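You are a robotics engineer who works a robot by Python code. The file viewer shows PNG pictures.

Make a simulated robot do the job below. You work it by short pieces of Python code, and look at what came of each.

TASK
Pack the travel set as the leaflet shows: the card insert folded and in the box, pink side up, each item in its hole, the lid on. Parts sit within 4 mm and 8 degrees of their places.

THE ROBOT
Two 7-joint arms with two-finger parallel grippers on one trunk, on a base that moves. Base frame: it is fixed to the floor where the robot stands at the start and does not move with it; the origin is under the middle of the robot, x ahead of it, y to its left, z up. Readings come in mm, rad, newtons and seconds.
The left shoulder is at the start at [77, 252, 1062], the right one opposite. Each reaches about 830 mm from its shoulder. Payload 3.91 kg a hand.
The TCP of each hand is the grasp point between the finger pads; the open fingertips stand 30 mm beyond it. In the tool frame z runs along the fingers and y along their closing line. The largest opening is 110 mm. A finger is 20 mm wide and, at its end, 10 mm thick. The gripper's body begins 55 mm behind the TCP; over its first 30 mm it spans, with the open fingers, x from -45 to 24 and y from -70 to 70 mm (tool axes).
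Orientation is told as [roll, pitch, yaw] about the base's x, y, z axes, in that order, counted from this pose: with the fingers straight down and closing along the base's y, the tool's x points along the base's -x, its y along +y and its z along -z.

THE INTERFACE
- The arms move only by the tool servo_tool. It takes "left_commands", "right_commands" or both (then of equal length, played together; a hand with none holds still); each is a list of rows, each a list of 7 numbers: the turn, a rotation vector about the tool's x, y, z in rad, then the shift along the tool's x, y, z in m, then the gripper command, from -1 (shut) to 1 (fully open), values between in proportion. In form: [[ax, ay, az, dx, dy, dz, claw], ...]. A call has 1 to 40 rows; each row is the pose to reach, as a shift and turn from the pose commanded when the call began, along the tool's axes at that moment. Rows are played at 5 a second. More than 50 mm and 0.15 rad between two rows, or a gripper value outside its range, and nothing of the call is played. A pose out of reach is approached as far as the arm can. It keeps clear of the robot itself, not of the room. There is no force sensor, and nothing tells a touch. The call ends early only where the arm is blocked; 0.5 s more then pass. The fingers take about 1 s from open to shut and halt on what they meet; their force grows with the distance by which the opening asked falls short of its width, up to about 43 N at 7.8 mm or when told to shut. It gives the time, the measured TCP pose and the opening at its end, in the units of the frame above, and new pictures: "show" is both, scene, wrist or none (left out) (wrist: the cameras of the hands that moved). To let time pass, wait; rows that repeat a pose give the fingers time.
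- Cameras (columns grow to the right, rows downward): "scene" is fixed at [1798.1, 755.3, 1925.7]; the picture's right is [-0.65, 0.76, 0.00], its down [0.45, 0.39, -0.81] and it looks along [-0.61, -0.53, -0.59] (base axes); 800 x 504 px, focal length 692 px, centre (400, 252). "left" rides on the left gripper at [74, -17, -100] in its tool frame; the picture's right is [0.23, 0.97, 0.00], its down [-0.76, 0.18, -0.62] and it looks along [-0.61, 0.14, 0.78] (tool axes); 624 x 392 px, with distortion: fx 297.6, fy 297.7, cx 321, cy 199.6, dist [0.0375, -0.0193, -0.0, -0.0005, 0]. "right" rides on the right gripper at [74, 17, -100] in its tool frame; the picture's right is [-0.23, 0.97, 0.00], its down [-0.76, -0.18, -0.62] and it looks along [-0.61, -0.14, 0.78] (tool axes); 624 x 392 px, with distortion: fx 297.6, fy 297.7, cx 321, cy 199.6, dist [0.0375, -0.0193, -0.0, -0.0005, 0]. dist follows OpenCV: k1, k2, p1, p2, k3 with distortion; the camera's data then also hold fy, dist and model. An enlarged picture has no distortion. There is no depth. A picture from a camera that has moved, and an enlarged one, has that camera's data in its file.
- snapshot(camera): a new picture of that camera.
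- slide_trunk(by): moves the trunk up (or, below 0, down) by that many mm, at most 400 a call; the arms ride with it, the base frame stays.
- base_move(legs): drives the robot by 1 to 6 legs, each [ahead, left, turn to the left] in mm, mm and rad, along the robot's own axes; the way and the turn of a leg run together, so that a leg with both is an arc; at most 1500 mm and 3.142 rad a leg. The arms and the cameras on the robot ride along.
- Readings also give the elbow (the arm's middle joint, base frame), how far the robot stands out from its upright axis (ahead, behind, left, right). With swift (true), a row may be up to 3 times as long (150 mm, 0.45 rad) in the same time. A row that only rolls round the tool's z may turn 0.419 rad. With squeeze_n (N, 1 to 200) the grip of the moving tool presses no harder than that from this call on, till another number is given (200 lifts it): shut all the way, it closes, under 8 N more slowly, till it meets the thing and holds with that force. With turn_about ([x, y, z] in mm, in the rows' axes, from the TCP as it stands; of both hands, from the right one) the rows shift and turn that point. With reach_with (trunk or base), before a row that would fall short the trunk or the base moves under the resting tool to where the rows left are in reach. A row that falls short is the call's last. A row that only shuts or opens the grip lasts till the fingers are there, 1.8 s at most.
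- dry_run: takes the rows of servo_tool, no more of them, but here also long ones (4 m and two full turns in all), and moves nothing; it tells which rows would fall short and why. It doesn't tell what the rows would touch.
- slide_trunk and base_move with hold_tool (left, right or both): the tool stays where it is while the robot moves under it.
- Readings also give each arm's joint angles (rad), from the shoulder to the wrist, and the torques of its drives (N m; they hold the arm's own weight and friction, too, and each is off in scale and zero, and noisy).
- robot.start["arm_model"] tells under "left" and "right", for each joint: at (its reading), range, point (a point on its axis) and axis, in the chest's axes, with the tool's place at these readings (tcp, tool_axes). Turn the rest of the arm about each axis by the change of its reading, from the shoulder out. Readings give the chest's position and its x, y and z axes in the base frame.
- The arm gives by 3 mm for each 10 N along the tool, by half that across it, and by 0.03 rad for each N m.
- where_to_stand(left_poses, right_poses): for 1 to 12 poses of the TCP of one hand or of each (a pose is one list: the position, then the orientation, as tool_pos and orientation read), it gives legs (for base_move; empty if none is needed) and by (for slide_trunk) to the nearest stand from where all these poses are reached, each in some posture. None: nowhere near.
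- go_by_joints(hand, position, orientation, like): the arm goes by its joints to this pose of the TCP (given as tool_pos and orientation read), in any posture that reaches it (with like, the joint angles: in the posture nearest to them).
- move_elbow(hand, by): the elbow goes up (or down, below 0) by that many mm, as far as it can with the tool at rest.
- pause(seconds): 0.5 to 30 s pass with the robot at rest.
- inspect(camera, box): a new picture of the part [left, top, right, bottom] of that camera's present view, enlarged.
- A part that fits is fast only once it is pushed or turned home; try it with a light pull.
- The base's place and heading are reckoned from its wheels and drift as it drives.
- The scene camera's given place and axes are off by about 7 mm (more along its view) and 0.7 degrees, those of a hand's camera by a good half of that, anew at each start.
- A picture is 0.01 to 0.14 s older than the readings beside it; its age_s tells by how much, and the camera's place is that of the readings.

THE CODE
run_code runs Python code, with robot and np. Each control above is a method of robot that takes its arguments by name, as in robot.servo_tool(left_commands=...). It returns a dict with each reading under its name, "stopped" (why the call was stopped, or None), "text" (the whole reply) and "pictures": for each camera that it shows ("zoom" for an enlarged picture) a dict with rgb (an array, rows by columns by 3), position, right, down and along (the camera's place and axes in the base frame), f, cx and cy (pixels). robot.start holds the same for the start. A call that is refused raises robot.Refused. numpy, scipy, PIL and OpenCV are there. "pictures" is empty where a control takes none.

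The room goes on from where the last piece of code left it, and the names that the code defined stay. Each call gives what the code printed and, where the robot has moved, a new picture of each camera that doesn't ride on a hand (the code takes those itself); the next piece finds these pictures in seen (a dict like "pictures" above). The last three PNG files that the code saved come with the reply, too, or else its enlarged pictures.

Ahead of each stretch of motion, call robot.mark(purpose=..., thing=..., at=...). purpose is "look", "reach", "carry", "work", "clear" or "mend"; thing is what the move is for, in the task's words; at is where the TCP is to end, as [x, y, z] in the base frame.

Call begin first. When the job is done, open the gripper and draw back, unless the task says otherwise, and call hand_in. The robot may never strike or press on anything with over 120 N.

Request:
begin()

```text
The code runs in /workdir/runs/start0.
t: 0.0
left_tool_pos: [429.1, -61.3, 1062.5]
left_orientation: [-0.001, 0.0, 0.002]
left_width: 109.9
left_joint angles: [2.37, 0.016, -1.258, 1.511, -1.342, 1.892, -1.569]
left_joint torques: [12.69, 2.02, 5.49, -1.36, -0.04, -0.03, 0.02]
left_elbow: [399.7, 229.2, 1148.0]
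right_tool_pos: [315.2, -330.4, 1057.5]
right_orientation: [0.0, 0.001, -0.002]
right_width: 109.9
right_joint angles: [0.567, 1.977, 0.518, 2.321, 2.218, -1.637, 0.881]
right_joint torques: [6.42, 10.79, 5.5, -3.44, 0.12, -0.03, 0.04]
right_elbow: [101.0, -549.5, 1207.2]
trunk travel left (down, up): [-325.0, 189.0]
robot x, y, heading: [-2.6, 1.4, 0.003]
stands out: [486.0, 311.0, 315.0, 630.0]
chest position: [59.5, -1.1, 1072.9]
chest axes: [[0.8457, 0.0, -0.5337], [0.0, 1.0, 0.0], [0.5337, 0.0, 0.8457]]
at 0 s; pictures: scene
```

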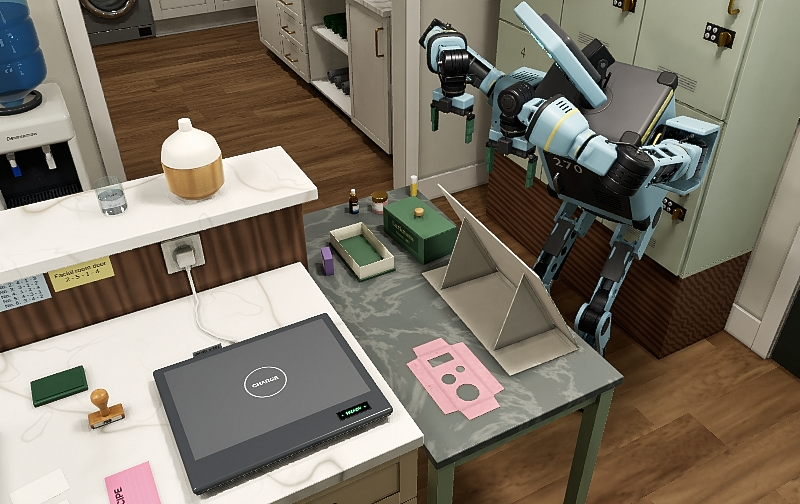

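```python
from PIL import Image
import cv2, json
print(robot.start.keys())
print({k:v for k,v in robot.start.items() if k not in('pictures','text')})
def sv(p,name): Image.fromarray(p['rgb']).save(name)
r=robot.inspect(camera='scene',box=[300,160,480,290]); sv(r['pictures']['zoom'],'z1.png')
print({k:v for k,v in r['pictures']['zoom'].items() if k!='rgb'}, r['pictures']['zoom']['rgb'].shape)
r=robot.snapshot(camera='left'); L0=r['pictures']['left']; sv(L0,'l.png')
r=robot.snapshot(camera='right'); R0=r['pictures']['right']; sv(R0,'r.png')
print({k:v for k,v in R0.items() if k!='rgb'})
```

```text
dict_keys(['stopped', 'text', 't', 'left_tool_pos', 'left_orientation', 'left_width', 'left_joint angles', 'left_joint torques', 'left_elbow', 'right_tool_pos', 'right_orientation', 'right_width', 'right_joint angles', 'right_joint torques', 'right_elbow', 'trunk travel left (down, up)', 'robot x, y, heading', 'stands out', 'chest position', 'chest axes', 'pictures', 'arm_model'])
{'stopped': None, 't': 0.0, 'left_tool_pos': [429.1, -61.3, 1062.5], 'left_orientation': [-0.001, 0.0, 0.002], 'left_width': 109.9, 'left_joint angles': [2.37, 0.016, -1.258, 1.511, -1.342, 1.892, -1.569], 'left_joint torques': [12.69, 2.02, 5.49, -1.36, -0.04, -0.03, 0.02], 'left_elbow': [399.7, 229.2, 1148.0], 'right_tool_pos': [315.2, -330.4, 1057.5], 'right_orientation': [0.0, 0.001, -0.002], 'right_width': 109.9, 'right_joint angles': [0.567, 1.977, 0.518, 2.321, 2.218, -1.637, 0.881], 'right_joint torques': [6.42, 10.79, 5.5, -3.44, 0.12, -0.03, 0.04], 'right_elbow': [101.0, -549.5, 1207.2], 'trunk travel left (down, up)': [-325.0, 189.0], 'robot x, y, heading': [-2.6, 1.4, 0.003], 'stands out': [486.0, 311.0, 315.0, 630.0], 'chest position': [59.5, -1.1, 1072.9], 'chest axes': [[0.8457, 0.0, -0.5337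], [0.0, 1.0, 0.0], [0.5337, 0.0, 0.8457]], 'arm_model': {'left': {'at': [2.37033, 0.01518, -1.25803, 1.51076, -1.34163, 1.89229, -1.56975], 'range': [[-1.15192, 2.96706], [-0.40143, 2.56563], [-2.56563, 2.56563], [0.03491, 2.51327], [-2.86234, 2.86234], [-2.00713, 2.00713], [-3.00197, 3.00197]], 'point': [[20.0, 182.0, 0.0], [20.0, 252.0, 0.0], [89.6, 253.5, 71.6], [245.6, 228.5, 245.3], [250.3, 137.4, 292.7], [215.2, -60.8, 348.6], [244.5, -60.8, 302.1]], 'axis': [[0.0, -1.0, 0.0], [-0.717, 0.0, 0.6971], [-0.697, -0.0152, -0.7169], [0.6855, -0.3077, -0.6599], [0.1684, 0.9487, -0.2675], [0.8455, 0.0005, 0.5339], [-0.5339, 0.0002, 0.8455]], 'slides': [False, False, False, False, False, False, False], 'tcp': [316.6, -60.8, 187.9], 'tool_axes': [[-0.8455, -0.0016, -0.5339], [-0.0013, 1.0, -0.001], [0.5339, -0.0002, -0.8455]]}, 'right': {'at': [0.56793, 1.97763, 0.51871, 2.32076, 2.21884, -1.63764, 0.88209], 'range': [[-1.15192, 2.96706], [-0.40143, 2.56563], [-2.56563, 2.56563], [0.03491, 2.51327], [-2.86234, 2.86234], [-2.00713, 2.00713], [-3.00197, 3.00197]], 'point': [[20.0, -182.0, 0.0], [20.0, -252.0, 0.0], [-1.2, -343.7, 33.3], [-36.2, -551.8, 136.5], [18.4, -492.3, 200.1], [123.2, -331.5, 282.7], [152.5, -331.5, 236.2]], 'axis': [[0.0, -1.0, 0.0], [-0.843, 0.0, -0.5379], [-0.2128, -0.9184, 0.3335], [-0.847, 0.3436, 0.4057], [0.5016, 0.7695, 0.3954], [0.6519, -0.6366, 0.412], [0.534, -0.0004, -0.8455]], 'slides': [False, False, False, False, False, False, False], 'tcp': [224.6, -331.6, 122.1], 'tool_axes': [[-0.8455, 0.0014, -0.534], [0.0014, 1.0, 0.0004], [0.534, -0.0004, -0.8455]]}}}
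{'position': array([1798.1,  755.3, 1925.7]), 'right': array([-0.6529,  0.7575,  0.    ]), 'down': array([ 0.4485,  0.3865, -0.8059]), 'along': array([-0.6105, -0.5261, -0.592 ]), 'f': 2684.2, 'cx': 438.8, 'cy': 356.7, 'age_s': 0.019} (504, 800, 3)
{'position': array([ 242.6, -315.4, 1155.9]), 'right': array([ 2.301e-01,  9.731e-01, -6.000e-04]), 'down': array([ 0.7613, -0.1797,  0.623 ]), 'along': array([ 0.6062, -0.1439, -0.7822]), 'f': 297.6, 'cx': 321.0, 'cy': 199.6, 'fy': 297.7, 'dist': array([ 0.0375, -0.0193, -0.    , -0.0005,  0.    ]), 'model': 'radial', 'age_s': 0.022}
at 0 s; pictures: z1.png, l.png, r.png
```

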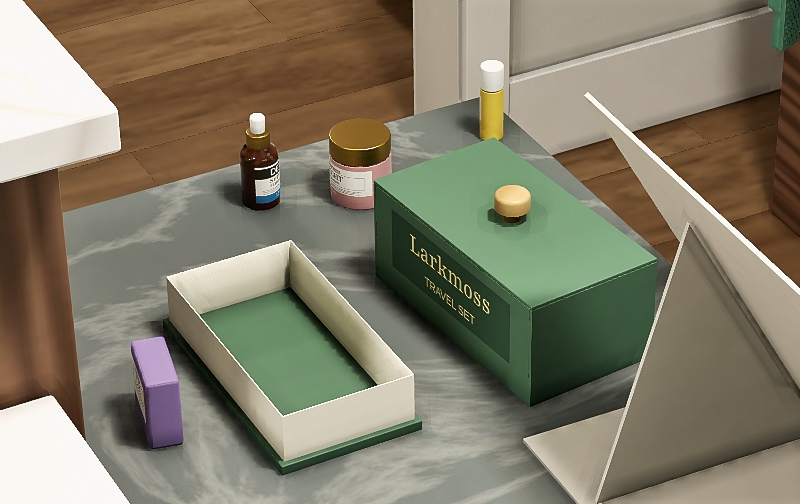

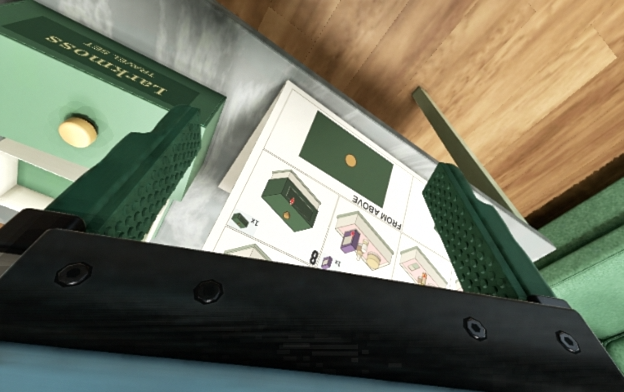

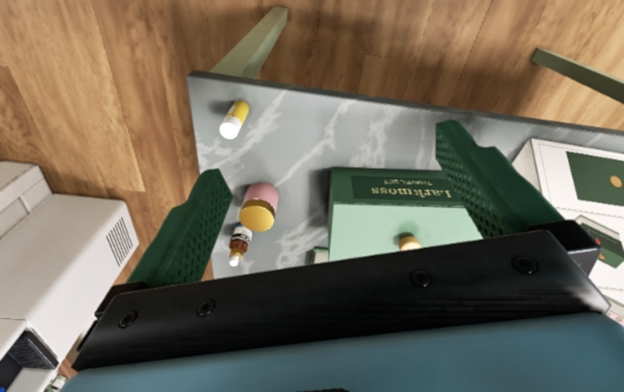

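```python
r=robot.inspect(camera='scene',box=[390,325,530,425]); Zc=r['pictures']['zoom']; sv(Zc,'z1.png')
r=robot.inspect(camera='left',box=[190,70,470,300]); Zl=r['pictures']['zoom']; Image.fromarray(Zl['rgb'][::-1,::-1]).save('z2.png')
r=robot.inspect(camera='scene',box=[400,170,640,400]); sv(r['pictures']['zoom'],'z3.png')
print(Zl['rgb'].shape, Zl['f'])
```

```text
(388, 624, 3) 505.6
at 0 s; pictures: z1.png, z2.png, z3.png
```

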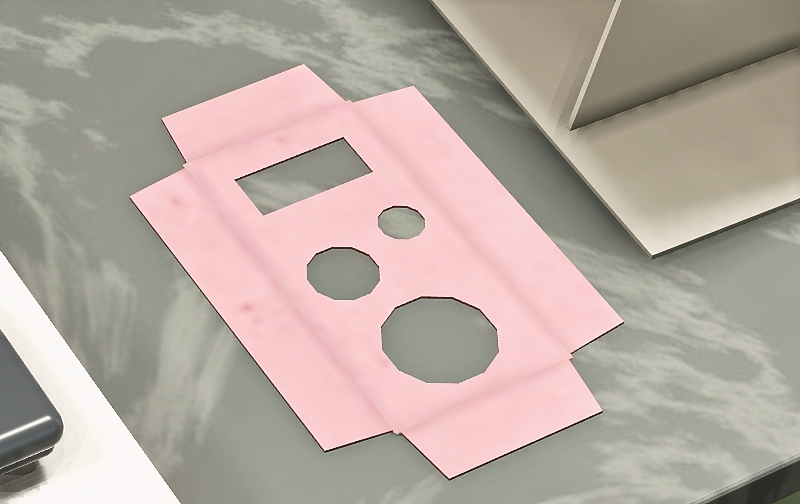

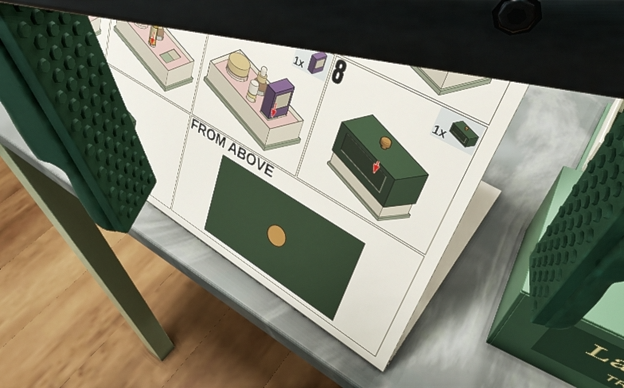

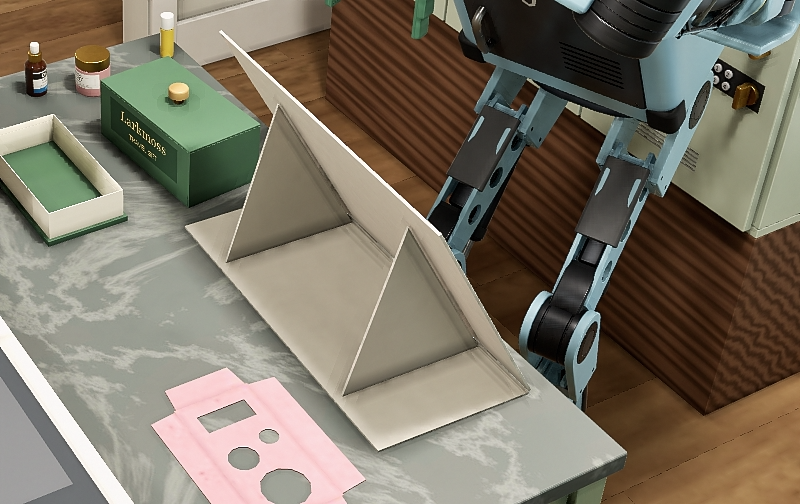

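```python
from scipy.spatial.transform import Rotation as Rot
np.set_printoptions(precision=1,suppress=True,linewidth=160)
def ray(p,u,v):
    x=(u-p['cx'])/p['f']; y=(v-p['cy'])/p.get('fy',p['f'])
    if 'dist' in p and p['dist'] is not None:
        K=np.array([[p['f'],0,p['cx']],[0,p.get('fy',p['f']),p['cy']],[0,0,1.]])
        x,y=cv2.undistortPoints(np.array([[[u,v]]],float),K,np.array(p['dist'],float))[0,0]
    d=np.array(p['right'])*x+np.array(p['down'])*y+np.array(p['along'])
    return np.array(p['position'],float),d/np.linalg.norm(d)
def onz(p,u,v,z):
    o,d=ray(p,u,v); return o+d*(z-o[2])/d[2]
def tri(*obs):
    A=np.zeros((3,3));b=np.zeros(3);rs=[]
    for p,u,v in obs:
        o,d=ray(p,u,v);M=np.eye(3)-np.outer(d,d);A+=M;b+=M@o;rs.append((o,M))
    X=np.linalg.solve(A,b)
    return X,[round(float(np.linalg.norm(M@(X-o))),1) for o,M in rs]
def proj(p,X):
    X=np.atleast_2d(np.array(X,float))-p['position']
    x=X@p['right']/(X@p['along']); y=X@p['down']/(X@p['along'])
    if 'dist' in p and p['dist'] is not None:
        k1,k2,p1,p2,k3=p['dist']; r2=x*x+y*y; s=1+k1*r2+k2*r2*r2+k3*r2**3
        x,y=x*s+2*p1*x*y+p2*(r2+2*x*x), y*s+p1*(r2+2*y*y)+2*p2*x*y
    return np.c_[x*p['f']+p['cx'],y*p.get('fy',p['f'])+p['cy']]
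S0=robot.snapshot(camera='scene')['pictures']['scene']
Z0=robot.inspect(camera='scene',box=[300,160,480,290])['pictures']['zoom']
Z3=robot.inspect(camera='scene',box=[400,170,640,400])['pictures']['zoom']
print('knob',tri((Z0,513,195),(R0,409,243),(L0,76,132)))
print('tube top',tri((Z0,492,65),(R0,228,131)))
print('jar top',tri((Z0,360,135),(R0,257,217)))
print('bottle top',tri((Z0,258,117),(R0,234,262)))
print('lid corner top',tri((Z0,497,139),(R0,333,203)))
print('table corner',tri((Z0,490,96),(R0,188,76)))
print('leaflet bottom right',tri((L0,289,81),(R0,531,139)))
```

```text
knob (array([ 539. , -269.6,  888.8]), [12.0, 4.5, 9.3])
tube top (array([ 357.9, -440.4,  847.3]), [9.9, 9.9])
jar top (array([ 492.4, -460.1,  837.5]), [9.7, 9.7])
bottle top (array([ 549.4, -513. ,  860.8]), [10.5, 10.5])
lid corner top (array([ 467.8, -345.6,  867.1]), [10.7, 10.7])
table corner (array([ 307.7, -485.1,  779.3]), [11.2, 11.2])
leaflet bottom right (array([476.5, -90.8, 800.7]), [5.9, 5.9])
at 0 s; pictures: 009_zoom.png, 010_zoom.png
```

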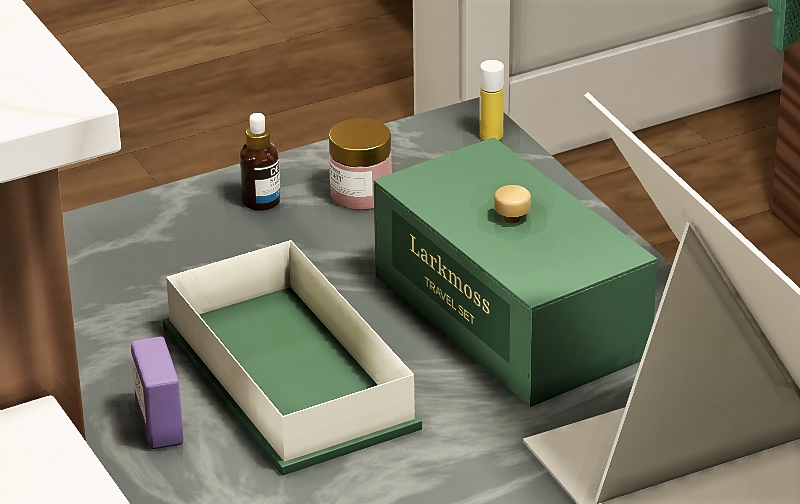

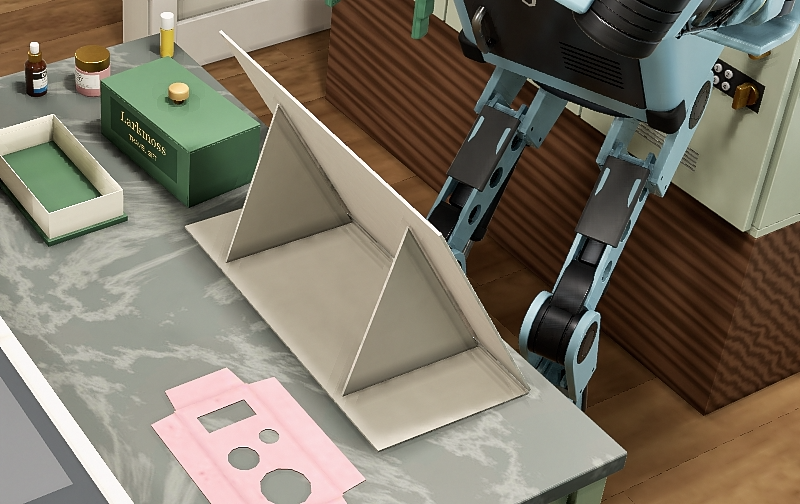

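```python
zt=780
for n,(u,v) in dict(c1=(162,118),c2=(304,65),c3=(414,86),c4=(624,322),c5=(603,411),c6=(449,478),c7=(325,451),c8=(130,196),p1=(184,165),p2=(351,101),p3=(572,357),p4=(398,434)).items(): print(n,onz(Zc,u,v,zt))
for n,(u,v) in dict(b1=(163,327),b2=(282,474),b3=(422,429),lid1=(531,406),lid2=(376,280),soap=(168,446),bottle=(261,202),jar=(360,197),tube=(491,137)).items(): print(n,onz(Z0,u,v,zt))
for n,(u,v) in dict(s1=(185,229),s2=(379,450),s3=(528,394),tab=(627,456)).items(): print(n,onz(Z3,u,v,zt))
for n,(u,v) in dict(t1=(437,463),t2=(623,378),t3=(305,215),t4=(410,181)).items(): print(n,onz(S0,u,v,zt))
for z in (900,950,1000): print(z,onz(Z3,221,33,z),onz(Z3,441,236,z))
print(onz(L0,289,81,783),onz(L0,220,188,783),onz(R0,531,139,783))
```

```text
c1 [886.9   9.7 780. ]
c2 [815.5  37.8 780. ]
c3 [792.9  85.9 780. ]
c4 [852.2 243.8 780. ]
c5 [900.2 265.3 780. ]
c6 [972.3 237.1 780. ]
c7 [994.6 189.1 780. ]
c8 [935.  31. 780.]
p1 [903.8  37.  780. ]
p2 [820.3  69.5 780. ]
p3 [883.7 238.1 780. ]
p4 [967.2 206.8 780. ]
b1 [ 720.6 -439.8  780. ]
b2 [ 788.4 -255.7  780. ]
b3 [ 688.6 -216.3  780. ]
lid1 [ 618.6 -175.5  780. ]
lid2 [ 573.7 -362.   780. ]
soap [ 817.4 -336.4  780. ]
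bottle [ 552.5 -501.7  780. ]
jar [ 496.6 -447.9  780. ]
tube [ 360.8 -427.4  780. ]
s1 [ 655.4 -152.   780. ]
s2 [809.5 231.3 780. ]
s3 [636.9 306.8 780. ]
tab [651. 428. 780.]
t1 [1102.3  252.1  780. ]
t2 [651.6 426.8 780. ]
t3 [ 660.9 -602.8  780. ]
t4 [ 300.3 -492.6  780. ]
900 [ 421.4 -285.3  900. ] [602.9 161.6 900. ]
950 [ 488.5 -234.6  950. ] [661.2 190.5 950. ]
1000 [ 555.6 -183.8 1000. ] [ 719.4  219.5 1000. ]
[476.7 -88.7 783. ] [ 663.7 -168.1  783. ] [494.7 -81.3 783. ]
at 0 s; pictures: none, as the robot has not moved
```

```python
from scipy.spatial.transform import Slerp
RD=np.array([[-1,0,0],[0,1,0],[0,0,-1.]])
def Rrpy(o): return Rot.from_euler('xyz',o).as_matrix()@RD
def rpy(R): return Rot.from_matrix(R@RD.T).as_euler('xyz')
def Rd(yaw=0,pitch=0,roll=0): return Rrpy(np.radians([roll,pitch,yaw]))
ST=dict(robot.start)
def upd(r):
    for k,v in r.items():
        if k not in('pictures','text'): ST[k]=v
    return r
def pose(h): return np.array(ST[h+'_tool_pos'],float),Rrpy(ST[h+'_orientation'])
GR={'left':1.0,'right':1.0}
def g_of(w): return float(np.clip(w/55.-1,-1,1))
CAM={'left':(np.array([74,-17,-100.]),np.array([[0.23,0.97,0],[-0.76,0.18,-0.62],[-0.61,0.14,0.78]])),
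     'right':(np.array([74,17,-100.]),np.array([[-0.23,0.97,0],[-0.76,-0.18,-0.62],[-0.61,-0.14,0.78]]))}
for h,P in(('left',L0),('right',R0)):
    p,R=pose(h); CAM[h]=(R.T@(P['position']-p),np.array([R.T@P[k] for k in('right','down','along')]))
print(CAM)
def vcam(h,p,R):
    c,A=CAM[h]; d=dict(L0); d.pop('rgb'); d['position']=p+R@c; d['right'],d['down'],d['along']=[R@a for a in A]; return d
leaf=np.array([[483,-80,785],[637,307,785],[777,248,1050],[622,-133,1050.]])
for p,R in [((400,170,1130),Rd(-30,-25)),((380,170,1130),Rd(-30,-30)),((380,170,1130),Rd(-28,-35)),((350,150,1130),Rd(-24,-35))]:
    c=vcam('left',np.array(p,float),R); print(p,c['position'],proj(c,leaf).tolist())
```

```text
{'left': (array([  74.6,  -14.8, -100.6]), array([[ 0.2,  1. ,  0. ],
       [-0.8,  0.2, -0.6],
       [-0.6,  0.1,  0.8]])), 'right': (array([ 72.7,  14.9, -98.3]), array([[-0.2,  1. ,  0. ],
       [-0.8, -0.2, -0.6],
       [-0.6, -0.1,  0.8]]))}
(400, 170, 1130) [ 297.2  212.3 1189.6] [[194.63267761804127, 19.754028077021786], [482.7756860884082, 54.74506644931358], [450.9807254645335, 261.75396554944], [177.21057750741608, 230.35566731309217]]
(380, 170, 1130) [ 273.1  214.7 1179.8] [[203.77064278323488, 4.805513468490204], [494.35991172134953, 42.637982576160795], [451.6354384885244, 247.75906030615178], [191.60959953045727, 214.62575322556518]]
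(380, 170, 1130) [ 268.2  212.8 1169.6] [[196.56466230775334, -31.97192429866928], [501.6900507601505, 21.282442859053674], [444.2160171673802, 230.31643687292697], [186.89993751136, 192.00865220850048]]
(350, 150, 1130) [ 235.4  184.9 1169.6] [[210.2068846119809, -23.39625328968856], [494.55886106483626, 44.465841780539506], [436.31223457544877, 234.5889245141952], [192.0813055391514, 194.11010878986332]]
at 0 s; pictures: none, as the robot has not moved
```

```python
CAM['left']=(np.array([74,-17,-100.]),CAM['left'][1]); CAM['right']=(np.array([74,17,-100.]),CAM['right'][1])
def seg(p0,R0_,g0,p1,R1,g1,v=40,w=0.12,n=None,ease=True):
    p0=np.array(p0,float);p1=np.array(p1,float)
    rv=Rot.from_matrix(R0_.T@R1).as_rotvec()
    if n is None:
        m=max(np.linalg.norm(p1-p0)/v,np.linalg.norm(rv)/w)
        n=max(1,int(np.ceil(m*(1.2 if ease else 1))))
    out=[]
    for i in range(1,n+1):
        t=i/n
        if ease: t=0.6*t+0.4*(3*t*t-2*t**3)
        out.append((p0+(p1-p0)*t,R0_@Rot.from_rotvec(rv*t).as_matrix(),g0+(g1-g0)*t))
    return out
CMD={h:pose(h) for h in('left','right')}
def rows(h,traj):
    p,R=CMD[h]
    return [list(map(float,np.r_[Rot.from_matrix(R.T@Ri).as_rotvec(),R.T@(pi-p)/1000,np.clip(g,-1,1)])) for pi,Ri,g in traj]
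def path(h,*wps,**kw):
    p,R=CMD[h]; g=GR[h]; out=[]
    for wp in wps:
        p1=p if wp[0] is None else np.array(wp[0],float); R1=R if len(wp)<2 or wp[1] is None else wp[1]; g1=g if len(wp)<3 or wp[2] is None else wp[2]
        k=dict(kw); k.update(wp[3] if len(wp)>3 else {})
        out+=seg(p,R,g,p1,R1,g1,**k); p,R,g=p1,R1,g1
    return out
def status(h):
    p,R=pose(h); return f"{h}: {p} rpy {np.degrees(rpy(R))} w {ST[h+'_width']} err {p-CMD[h][0]} {np.degrees(Rot.from_matrix(R@CMD[h][1].T).as_rotvec())}"
def play(left=None,right=None,show='none',**kw):
    T={h:t for h,t in(('left',left),('right',right)) if t}
    n=max(len(t) for t in T.values())
    T={h:list(t)+[t[-1]]*(n-len(t)) for h,t in T.items()}
    for i in range(0,n,40):
        a={h+'_commands':rows(h,t[i:i+40]) for h,t in T.items()}
        if show!='none' and i+40>=n: a['show']=show
        r=upd(robot.servo_tool(**a,**kw))
        for h,t in T.items():
            l=t[i:i+40][-1]; CMD[h]=(l[0],l[1]); GR[h]=l[2]
        if r['stopped']:
            print('STOPPED',r['stopped']); print(r['text'])
            for h in T: print(status(h)); CMD[h]=pose(h)
            return r
    for h in T: print(status(h))
    return r
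def dry(left=None,right=None):
    a={h+'_commands':rows(h,t) for h,t in(('left',left),('right',right)) if t}
    r=robot.dry_run(**a); print(r['text']); return r
def snap(c,name=None,flip=True):
    p=robot.snapshot(camera=c)['pictures'][c]
    if name: Image.fromarray(p['rgb']).save(name)
    return p
def zoom(c,box,name=None,flip=False):
    p=robot.inspect(camera=c,box=[int(b) for b in box])['pictures']['zoom']
    if name: Image.fromarray(p['rgb'][::-1,::-1] if flip else p['rgb']).save(name)
    return p
for p,R in [((350,180,1170),Rd(-27,-26)),((350,190,1170),Rd(-28,-27))]:
    c=vcam('left',np.array(p,float),R); print(p,c['position'],proj(c,leaf).round().tolist())
    dry(left=path('left',(p,R)))
```

```text
(350, 180, 1170) [ 244.   214.9 1227.4] [[210.0, 23.0], [462.0, 66.0], [429.0, 244.0], [190.0, 212.0]]
left hand would fall short: row 4, 5, 6, 7, 8, 9 (row 4: the arm would meet the robot's body; short by 34.0 mm and 0.087 rad; another posture of the arm reaches the last pose; with reach_with the robot looks for a place from which the rows are in reach)
(350, 190, 1170) [ 243.7  227.3 1225.5] [[208.0, 21.0], [461.0, 61.0], [428.0, 240.0], [190.0, 209.0]]
left hand would fall short: row 4, 5, 6, 7, 8, 9 (row 4: the arm would meet the robot's body; short by 35.0 mm and 0.087 rad; another posture of the arm reaches the last pose; with reach_with the robot looks for a place from which the rows are in reach)
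at 0 s; pictures: scene
```

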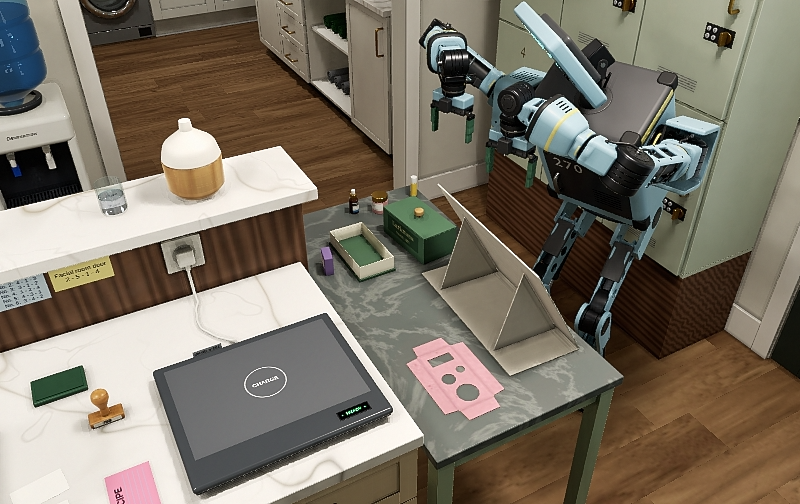

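```python
for p,R in [((420,230,1090),Rd(-38,-30)),((420,200,1130),Rd(-32,-22)),((400,250,1080),Rd(-38,-35)),((450,200,1180),Rd(-33,-12)),((400,300,1120),Rd(-45,-28)),((380,200,1060),Rd(-30,-40))]:
    c=vcam('left',np.array(p,float),R); print(p,c['position'],proj(c,leaf).round().tolist())
    dry(left=path('left',(p,R)))
```

```text
(420, 230, 1090) [ 319.6  286.8 1139.6] [[172.0, 34.0], [480.0, 35.0], [449.0, 268.0], [175.0, 241.0]]
every row is in reach
(420, 200, 1130) [ 321.   241.8 1195. ] [[176.0, 34.0], [462.0, 58.0], [440.0, 268.0], [158.0, 241.0]]
every row is in reach
(400, 250, 1080) [ 296.6  309.2 1119.5] [[172.0, 28.0], [476.0, 35.0], [436.0, 259.0], [181.0, 229.0]]
every row is in reach
(450, 200, 1180) [ 362.6  236.5 1262.4] [[176.0, 53.0], [436.0, 66.0], [436.0, 262.0], [148.0, 245.0]]
every row is in reach
(400, 300, 1120) [ 308.6  367.4 1173.6] [[187.0, 74.0], [440.0, 50.0], [432.0, 258.0], [196.0, 245.0]]
every row is in reach
(380, 200, 1060) [ 266.7  245.8 1089. ] [[172.0, -10.0], [502.0, 40.0], [435.0, 256.0], [176.0, 216.0]]
left hand would fall short: row 9 (row 9: joint 4 at its end (1 is at the shoulder); short by 22.0 mm and 0.07 rad; the last pose is in reach with the trunk moved by -50.0 mm; with reach_with the robot looks for a place from which the rows are in reach)
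at 0 s; pictures: scene
```

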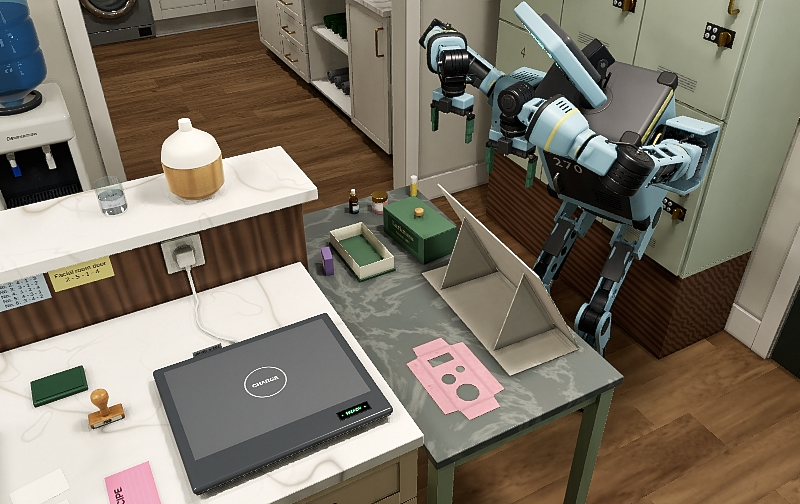

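```python
robot.mark(purpose='look',thing='leaflet',at=[400,290,1120])
r=play(left=path('left',((400,290,1120),Rd(-42,-30))))
L1=snap('left','l.png')
z=zoom('left',[170,20,480,270],'z1.png',True)
```

```text
left: [ 399.8  288.6 1120.8] rpy [ -0.2 -30.  -41.9] w 109.9 err [-0.2 -1.4  0.8] [-0.2  0.1 -0.1]
at 3 s; pictures: scene, l.png, z1.png
```

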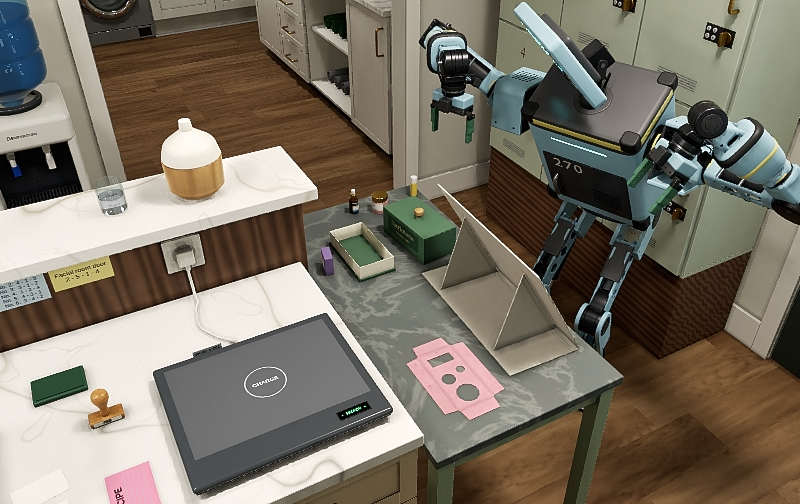

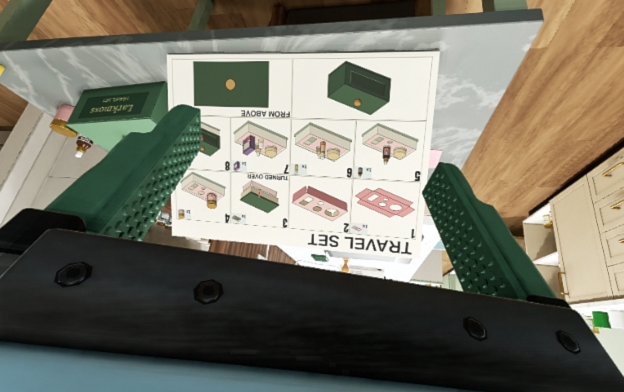

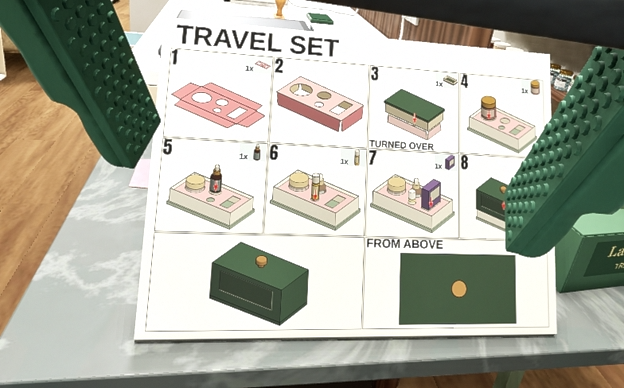

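```python
z=zoom('left',[340,175,425,240],'z1.png',True)
z=zoom('left',[280,172,360,237],'z2.png',True)
z=zoom('left',[220,168,300,233],'z3.png',True)
```

```text
at 3 s; pictures: z1.png, z2.png, z3.png
```

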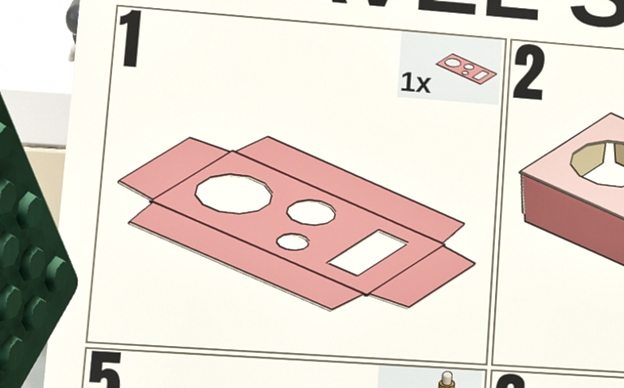

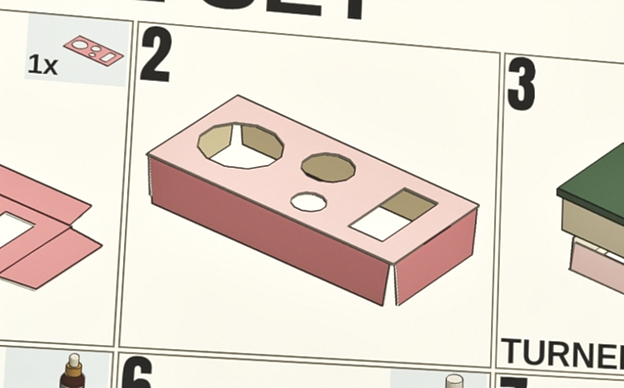

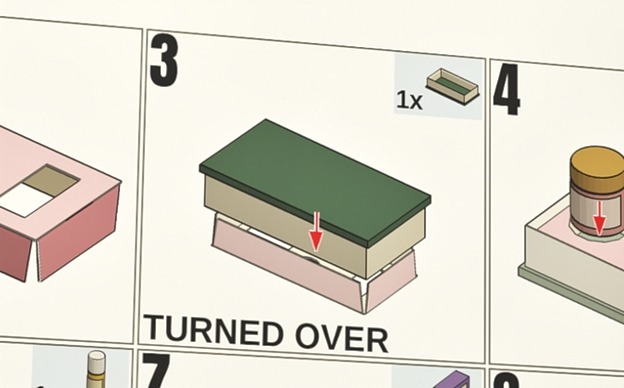

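```python
z=zoom('left',[165,165,245,230],'z1.png',True)
z=zoom('left',[290,115,430,185],'z2.png',True)
z=zoom('left',[180,110,300,180],'z3.png',True)
```

```text
at 3 s; pictures: z1.png, z2.png, z3.png
```

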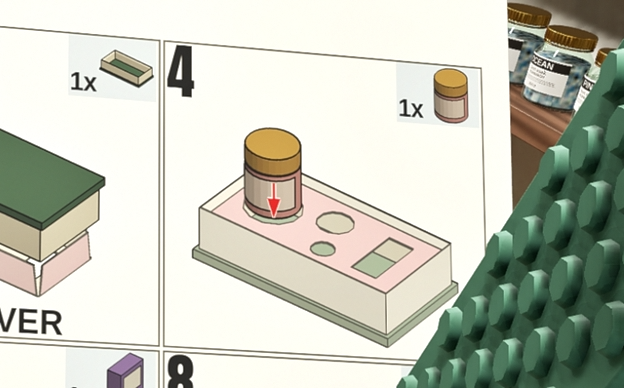

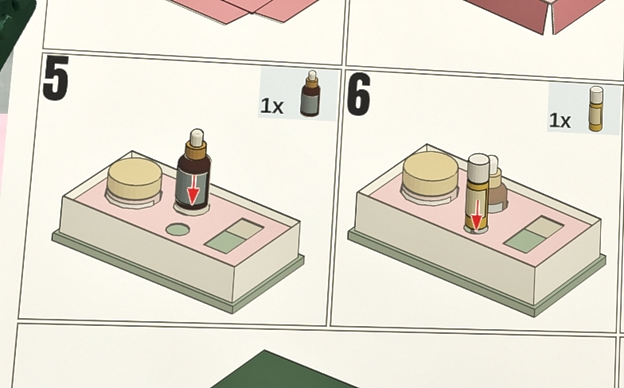

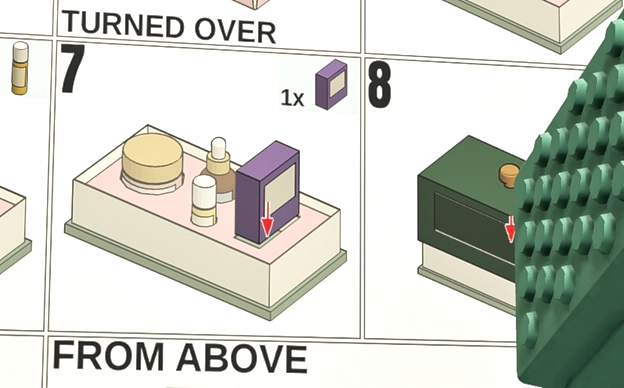

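```python
Za=zoom('scene',[440,372,510,422],'z1.png')
Zb=zoom('scene',[402,334,472,384],'z2.png')
z=zoom('left',[140,100,220,170],'z3.png',True)
```

```text
at 3 s; pictures: z1.png, z2.png, z3.png
```

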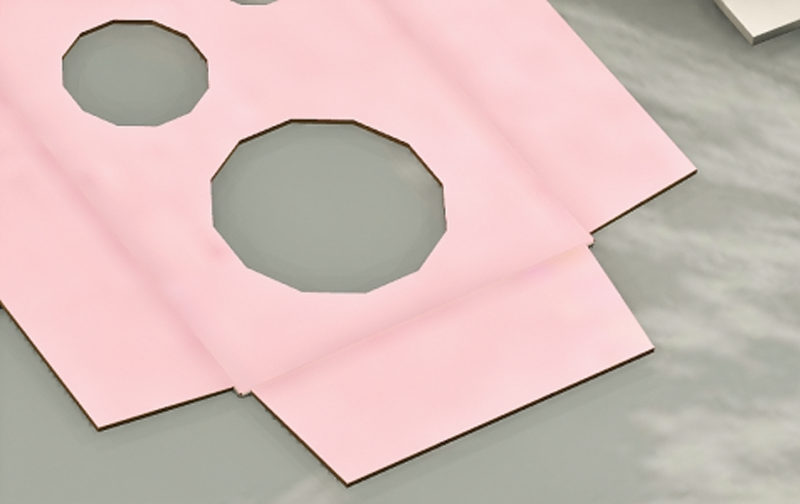

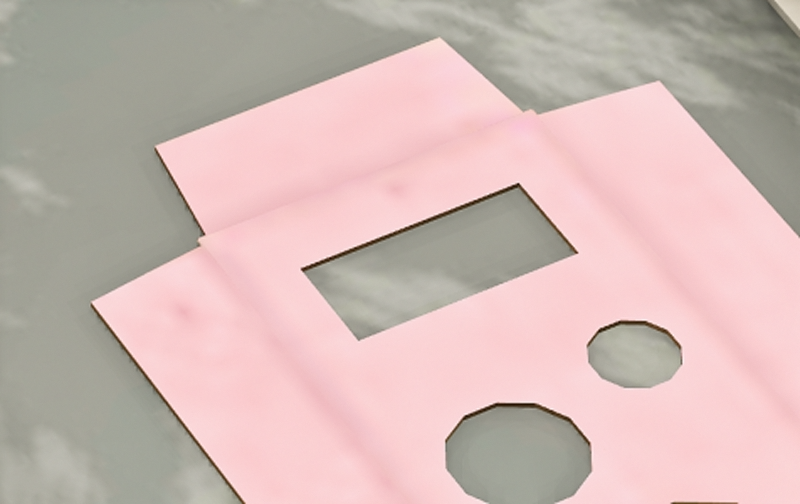

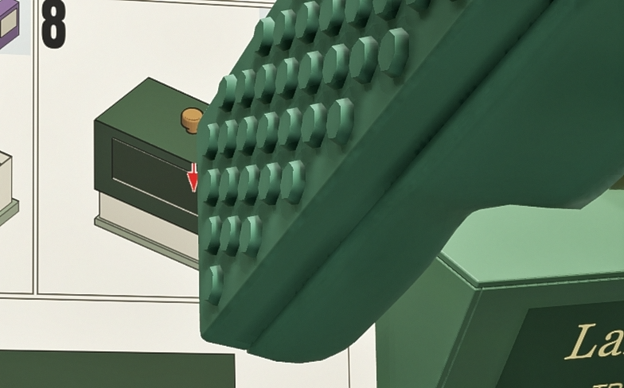

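```python
def onpl(p,u,v,n,c):
    o,d=ray(p,u,v); n=np.array(n,float); return o+d*(c-o@n)/(d@n)
print({k:ST[k] for k in('stands out','left_elbow','left_joint angles','chest position','robot x, y, heading')})
for y in(60,100): print('knee',onpl(Z3,588,340,(0,1,0),y),'hip',onpl(Z3,698,100,(0,1,0),y+60),'chest low front',onpl(Z3,660,138,(0,1,0),y+60))
for n,(u,v) in dict(lock1=(660,357),lock2=(490,235),lock3=(725,325),door=(765,360),door2=(799,385),fl=(799,503),fl2=(600,503),wall=(400,205)).items(): print(n,onz(S0,u,v,0))
z=zoom('scene',[480,180,700,420],'z1.png')
z=zoom('scene',[330,380,530,504],'z2.png')
for h in('left','right'):
    r=robot.where_to_stand(**{h+'_poses':[[894,138,810,0,0,np.radians(-21)]]}); print(h,r['text'])
```

```text
{'stands out': [460.0, 312.0, 636.0, 630.0], 'left_elbow': [193.0, 563.0, 1104.5], 'left_joint angles': [2.358, 1.271, -0.997, 2.171, -1.175, 1.651, -2.838], 'chest position': [60.1, -0.0, 1071.3], 'robot x, y, heading': [-2.6, 1.4, 0.003]}
knee [-226.1   60.   115.5] hip [-290.4  120.   614.4] chest low front [-156.4  120.   612.1]
knee [-109.6  100.   219.6] hip [-158.9  160.   697. ] chest low front [-33.3 160.  694.8]
lock1 [-325.6  261.8   -0. ]
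lock2 [-579.1 -715.8    0. ]
lock3 [-675.8  386.1    0. ]
door [-575.7  576.9    0. ]
door2 [-524.2  715.7    0. ]
fl [  3.1 865.3   0. ]
fl2 [411.8 391.2   0. ]
wall [ -499.1 -1224.3     0. ]
left legs: [[300.0, 0.0, 0.0]]
by: -100.0
right legs: [[375.0, 150.0, 0.0]]
by: 0.0
at 3 s; pictures: scene, z1.png, z2.png
```

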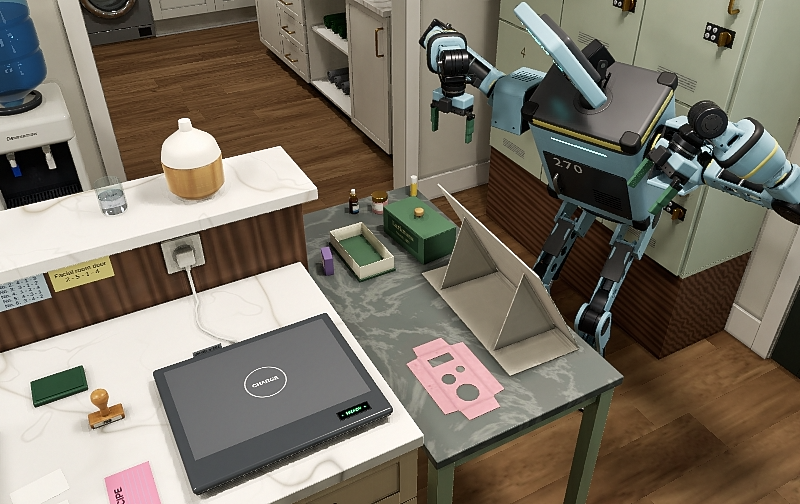

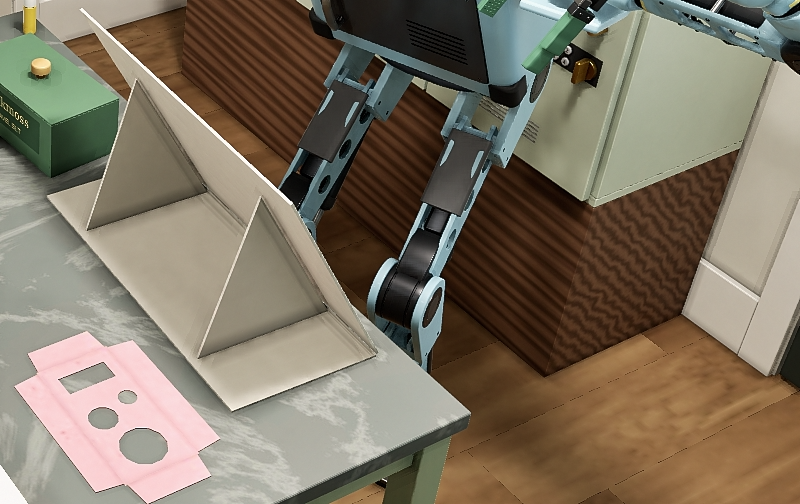

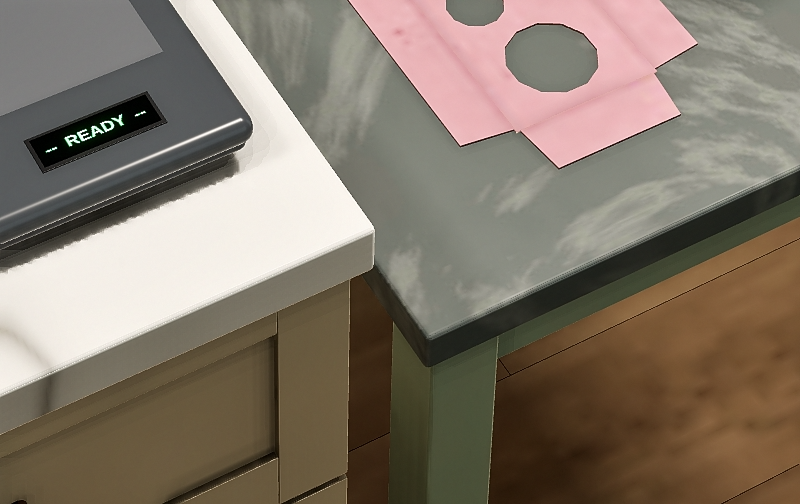

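```python
Zt=zoom('scene',[330,380,530,504])
Zr=zoom('scene',[540,340,660,440],'z1.png')
Zl1=zoom('left',[420,0,624,130],'z2.png')
Zl2=zoom('left',[420,100,624,330],'z3.png',True)
print('table corner FL',tri((S0,623,378),(L1,542,22)))
print('leaflet BL',tri((Z3,528,394),(L1,440,52)))
print('leaflet BR',tri((L0,289,81),(L1,167,54)))
print('leaflet TL',tri((Z3,441,236),(L1,417,258)))
print('leaflet TR',tri((Z3,221,33),(L1,172,236)))
print('gold dot',tri((L0,350,160),(L1,231,85),(R0,616,182)))
print('lid corner',tri((L0,226,96),(L1,165,82)))
for u,v in[(545,215),(560,250),(600,280),(620,130),(620,10),(560,5)]: print((u,v),onz(L1,u,v,0))
```

```text
table corner FL (array([658.8, 424.5, 786.4]), [4.2, 4.2])
leaflet BL (array([647.1, 305.2, 790.8]), [5.5, 5.5])
leaflet BR (array([469.3, -88.3, 799.3]), [2.0, 2.0])
leaflet TL (array([ 779.7,  241.7, 1057.9]), [9.8, 9.8])
leaflet TR (array([ 609.7, -144.5, 1053.4]), [11.8, 11.8])
gold dot (array([538.6,   0.3, 839. ]), [3.9, 3.9, 6.9])
lid corner (array([ 509.1, -161.3,  793. ]), [0.3, 0.3])
(545, 215) [3620.6  691.4    0. ]
(560, 250) [4946.9  912.9    0. ]
(600, 280) [6943.3 1595.8    0. ]
(620, 130) [2292.1  951.6    0. ]
(620, 10) [1444.6  792.9    0. ]
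(560, 5) [1336.1  607.7    0. ]
at 3 s; pictures: z1.png, z2.png, z3.png
```

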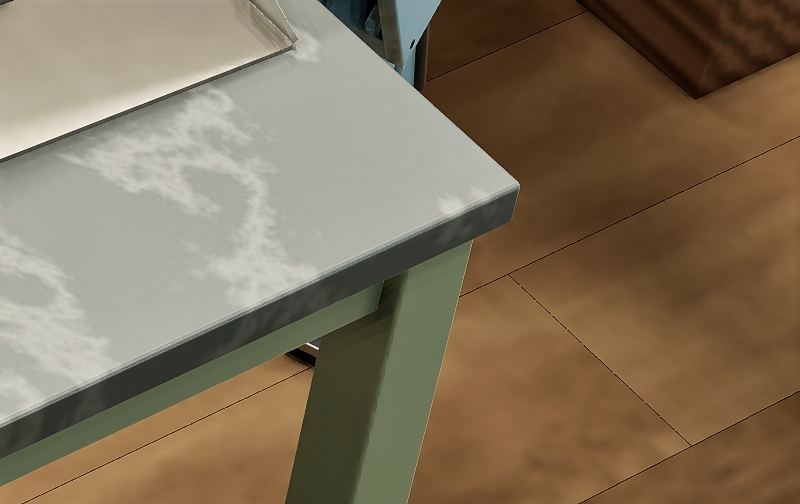

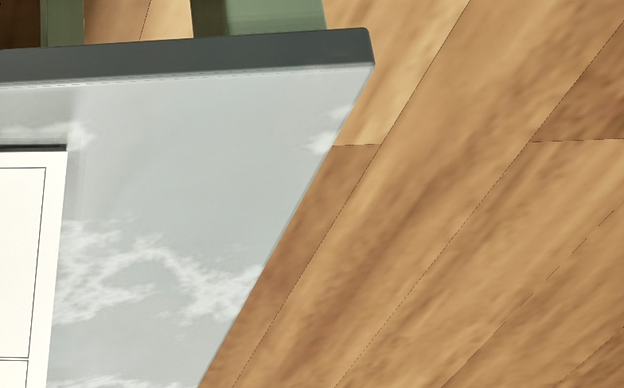

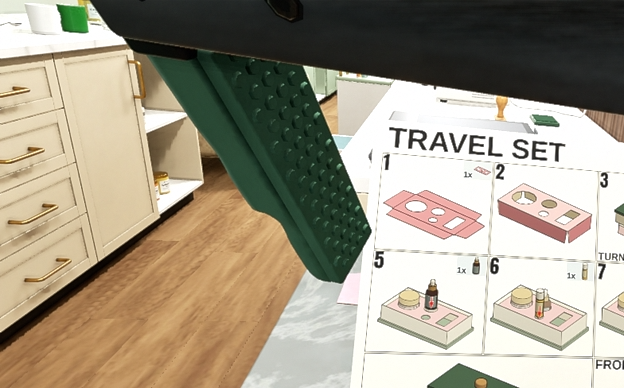

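```python
zt=787
A=onz(Zr,520,186,zt); B=onz(Zt,428,338,zt); print(A,B,np.degrees(np.arctan2(*(B-A)[[1,0]])))
TH=np.radians(-21.0); U=np.array([np.cos(TH),np.sin(TH),0]); V=np.array([-np.sin(TH),np.cos(TH),0]); Zv=np.array([0,0,1.])
def uv(p): p=np.array(p,float); return np.array([p@U,p@V,p[2]])
def xy(u,v,z): return u*U+v*V+z*Zv
print(uv(A),uv(B)); ve=uv(A)[1]
print('slab bottom',uv(onpl(Zr,512,221,V,ve)))
for ins in(20,30,40):print(ins,'apron bottom',uv(onpl(Zr,378,309,V,ve-ins)),'leg',uv(onpl(Zr,472,241,V,ve-ins)),uv(onpl(Zr,408,272,V,ve-ins)))
print('toe',onz(Zr,312,367,0),onz(Zr,285,355,0))
print('counter',[uv(onz(Zt,373,228,z)) for z in(800,850,900)])
print('bar',[uv(onz(S0,318,187,z)) for z in(1000,1050,1100,1150)])
for n,(u,v) in dict(c5=(603,411),c6=(449,478),p3=(572,357),p4=(398,434),big=(440,339),mid=(343,273),small=(401,222),r1=(235,180),r2=(343,138),r3=(373,171),r4=(263,215)).items(): print(n,uv(onz(Zc,u,v,zt+1)))
AM=robot.start['arm_model']
def fk(h,q,chest=None):
    m=AM[h]; R=np.eye(3); t=np.zeros(3); pts=[]
    for i in range(7):
        a=np.array(m['axis'][i]); p=np.array(m['point'][i]); pts.append(R@p+t)
        Ri=Rot.from_rotvec(a/np.linalg.norm(a)*(q[i]-m['at'][i])).as_matrix()
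        t=t+R@(p-Ri@p); R=R@Ri
    tcp=R@np.array(m['tcp'])+t; Rt=R@np.array(m['tool_axes']).T
    cp,CA=chest if chest is not None else (np.array(ST['chest position']),np.array(ST['chest axes']).T)
    return cp+CA@tcp, CA@Rt, np.array([cp+CA@p for p in pts])
p,R,pts=fk('left',ST['left_joint angles']); print(p,np.degrees(rpy(R)),pts[3])
```

```text
[654.4 428.7 787. ] [1105.6  254.5  787. ] -21.1060115602486
[457.3 634.7 787. ] [941.  633.8 787. ]
slab bottom [456.2 634.7 764.1]
20 apron bottom [505.  614.7 712.3] leg [453.4 614.7 730.6] [491.1 614.7 729.6]
30 apron bottom [492.7 604.7 695.8] leg [440.4 604.7 714.3] [478.7 604.7 713.4]
40 apron bottom [480.4 594.7 679.3] leg [427.4 594.7 698. ] [466.2 594.7 697.1]
toe [121.3 170.5   0. ] [124.  150.6   0. ]
counter [array([936.8, 571.7, 800. ]), array([957.8, 606.3, 850. ]), array([978.7, 640.8, 900. ])]
bar [array([ 864.1, -111.5, 1000. ]), array([ 893.5,  -32.6, 1050. ]), array([ 922.8,   46.3, 1100. ]), array([ 952.2,  125.2, 1150. ])]
c5 [749.9 575.7 788. ]
c6 [826.8 575.2 788. ]
p3 [744.4 544.6 788. ]
p4 [832.9 545.4 788. ]
big [788.7 509.2 788. ]
mid [805.5 456.5 788. ]
small [766.5 442.4 788. ]
r1 [818.8 384.6 788. ]
r2 [761.6 384.8 788. ]
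r3 [760.6 409.4 788. ]
r4 [818.7 409.5 788. ]
[ 399.4  289.3 1120.7] [ -0.2 -30.  -41.9] [ 192.7  562.4 1103.7]
at 3 s; pictures: none, as the robot has not moved
```

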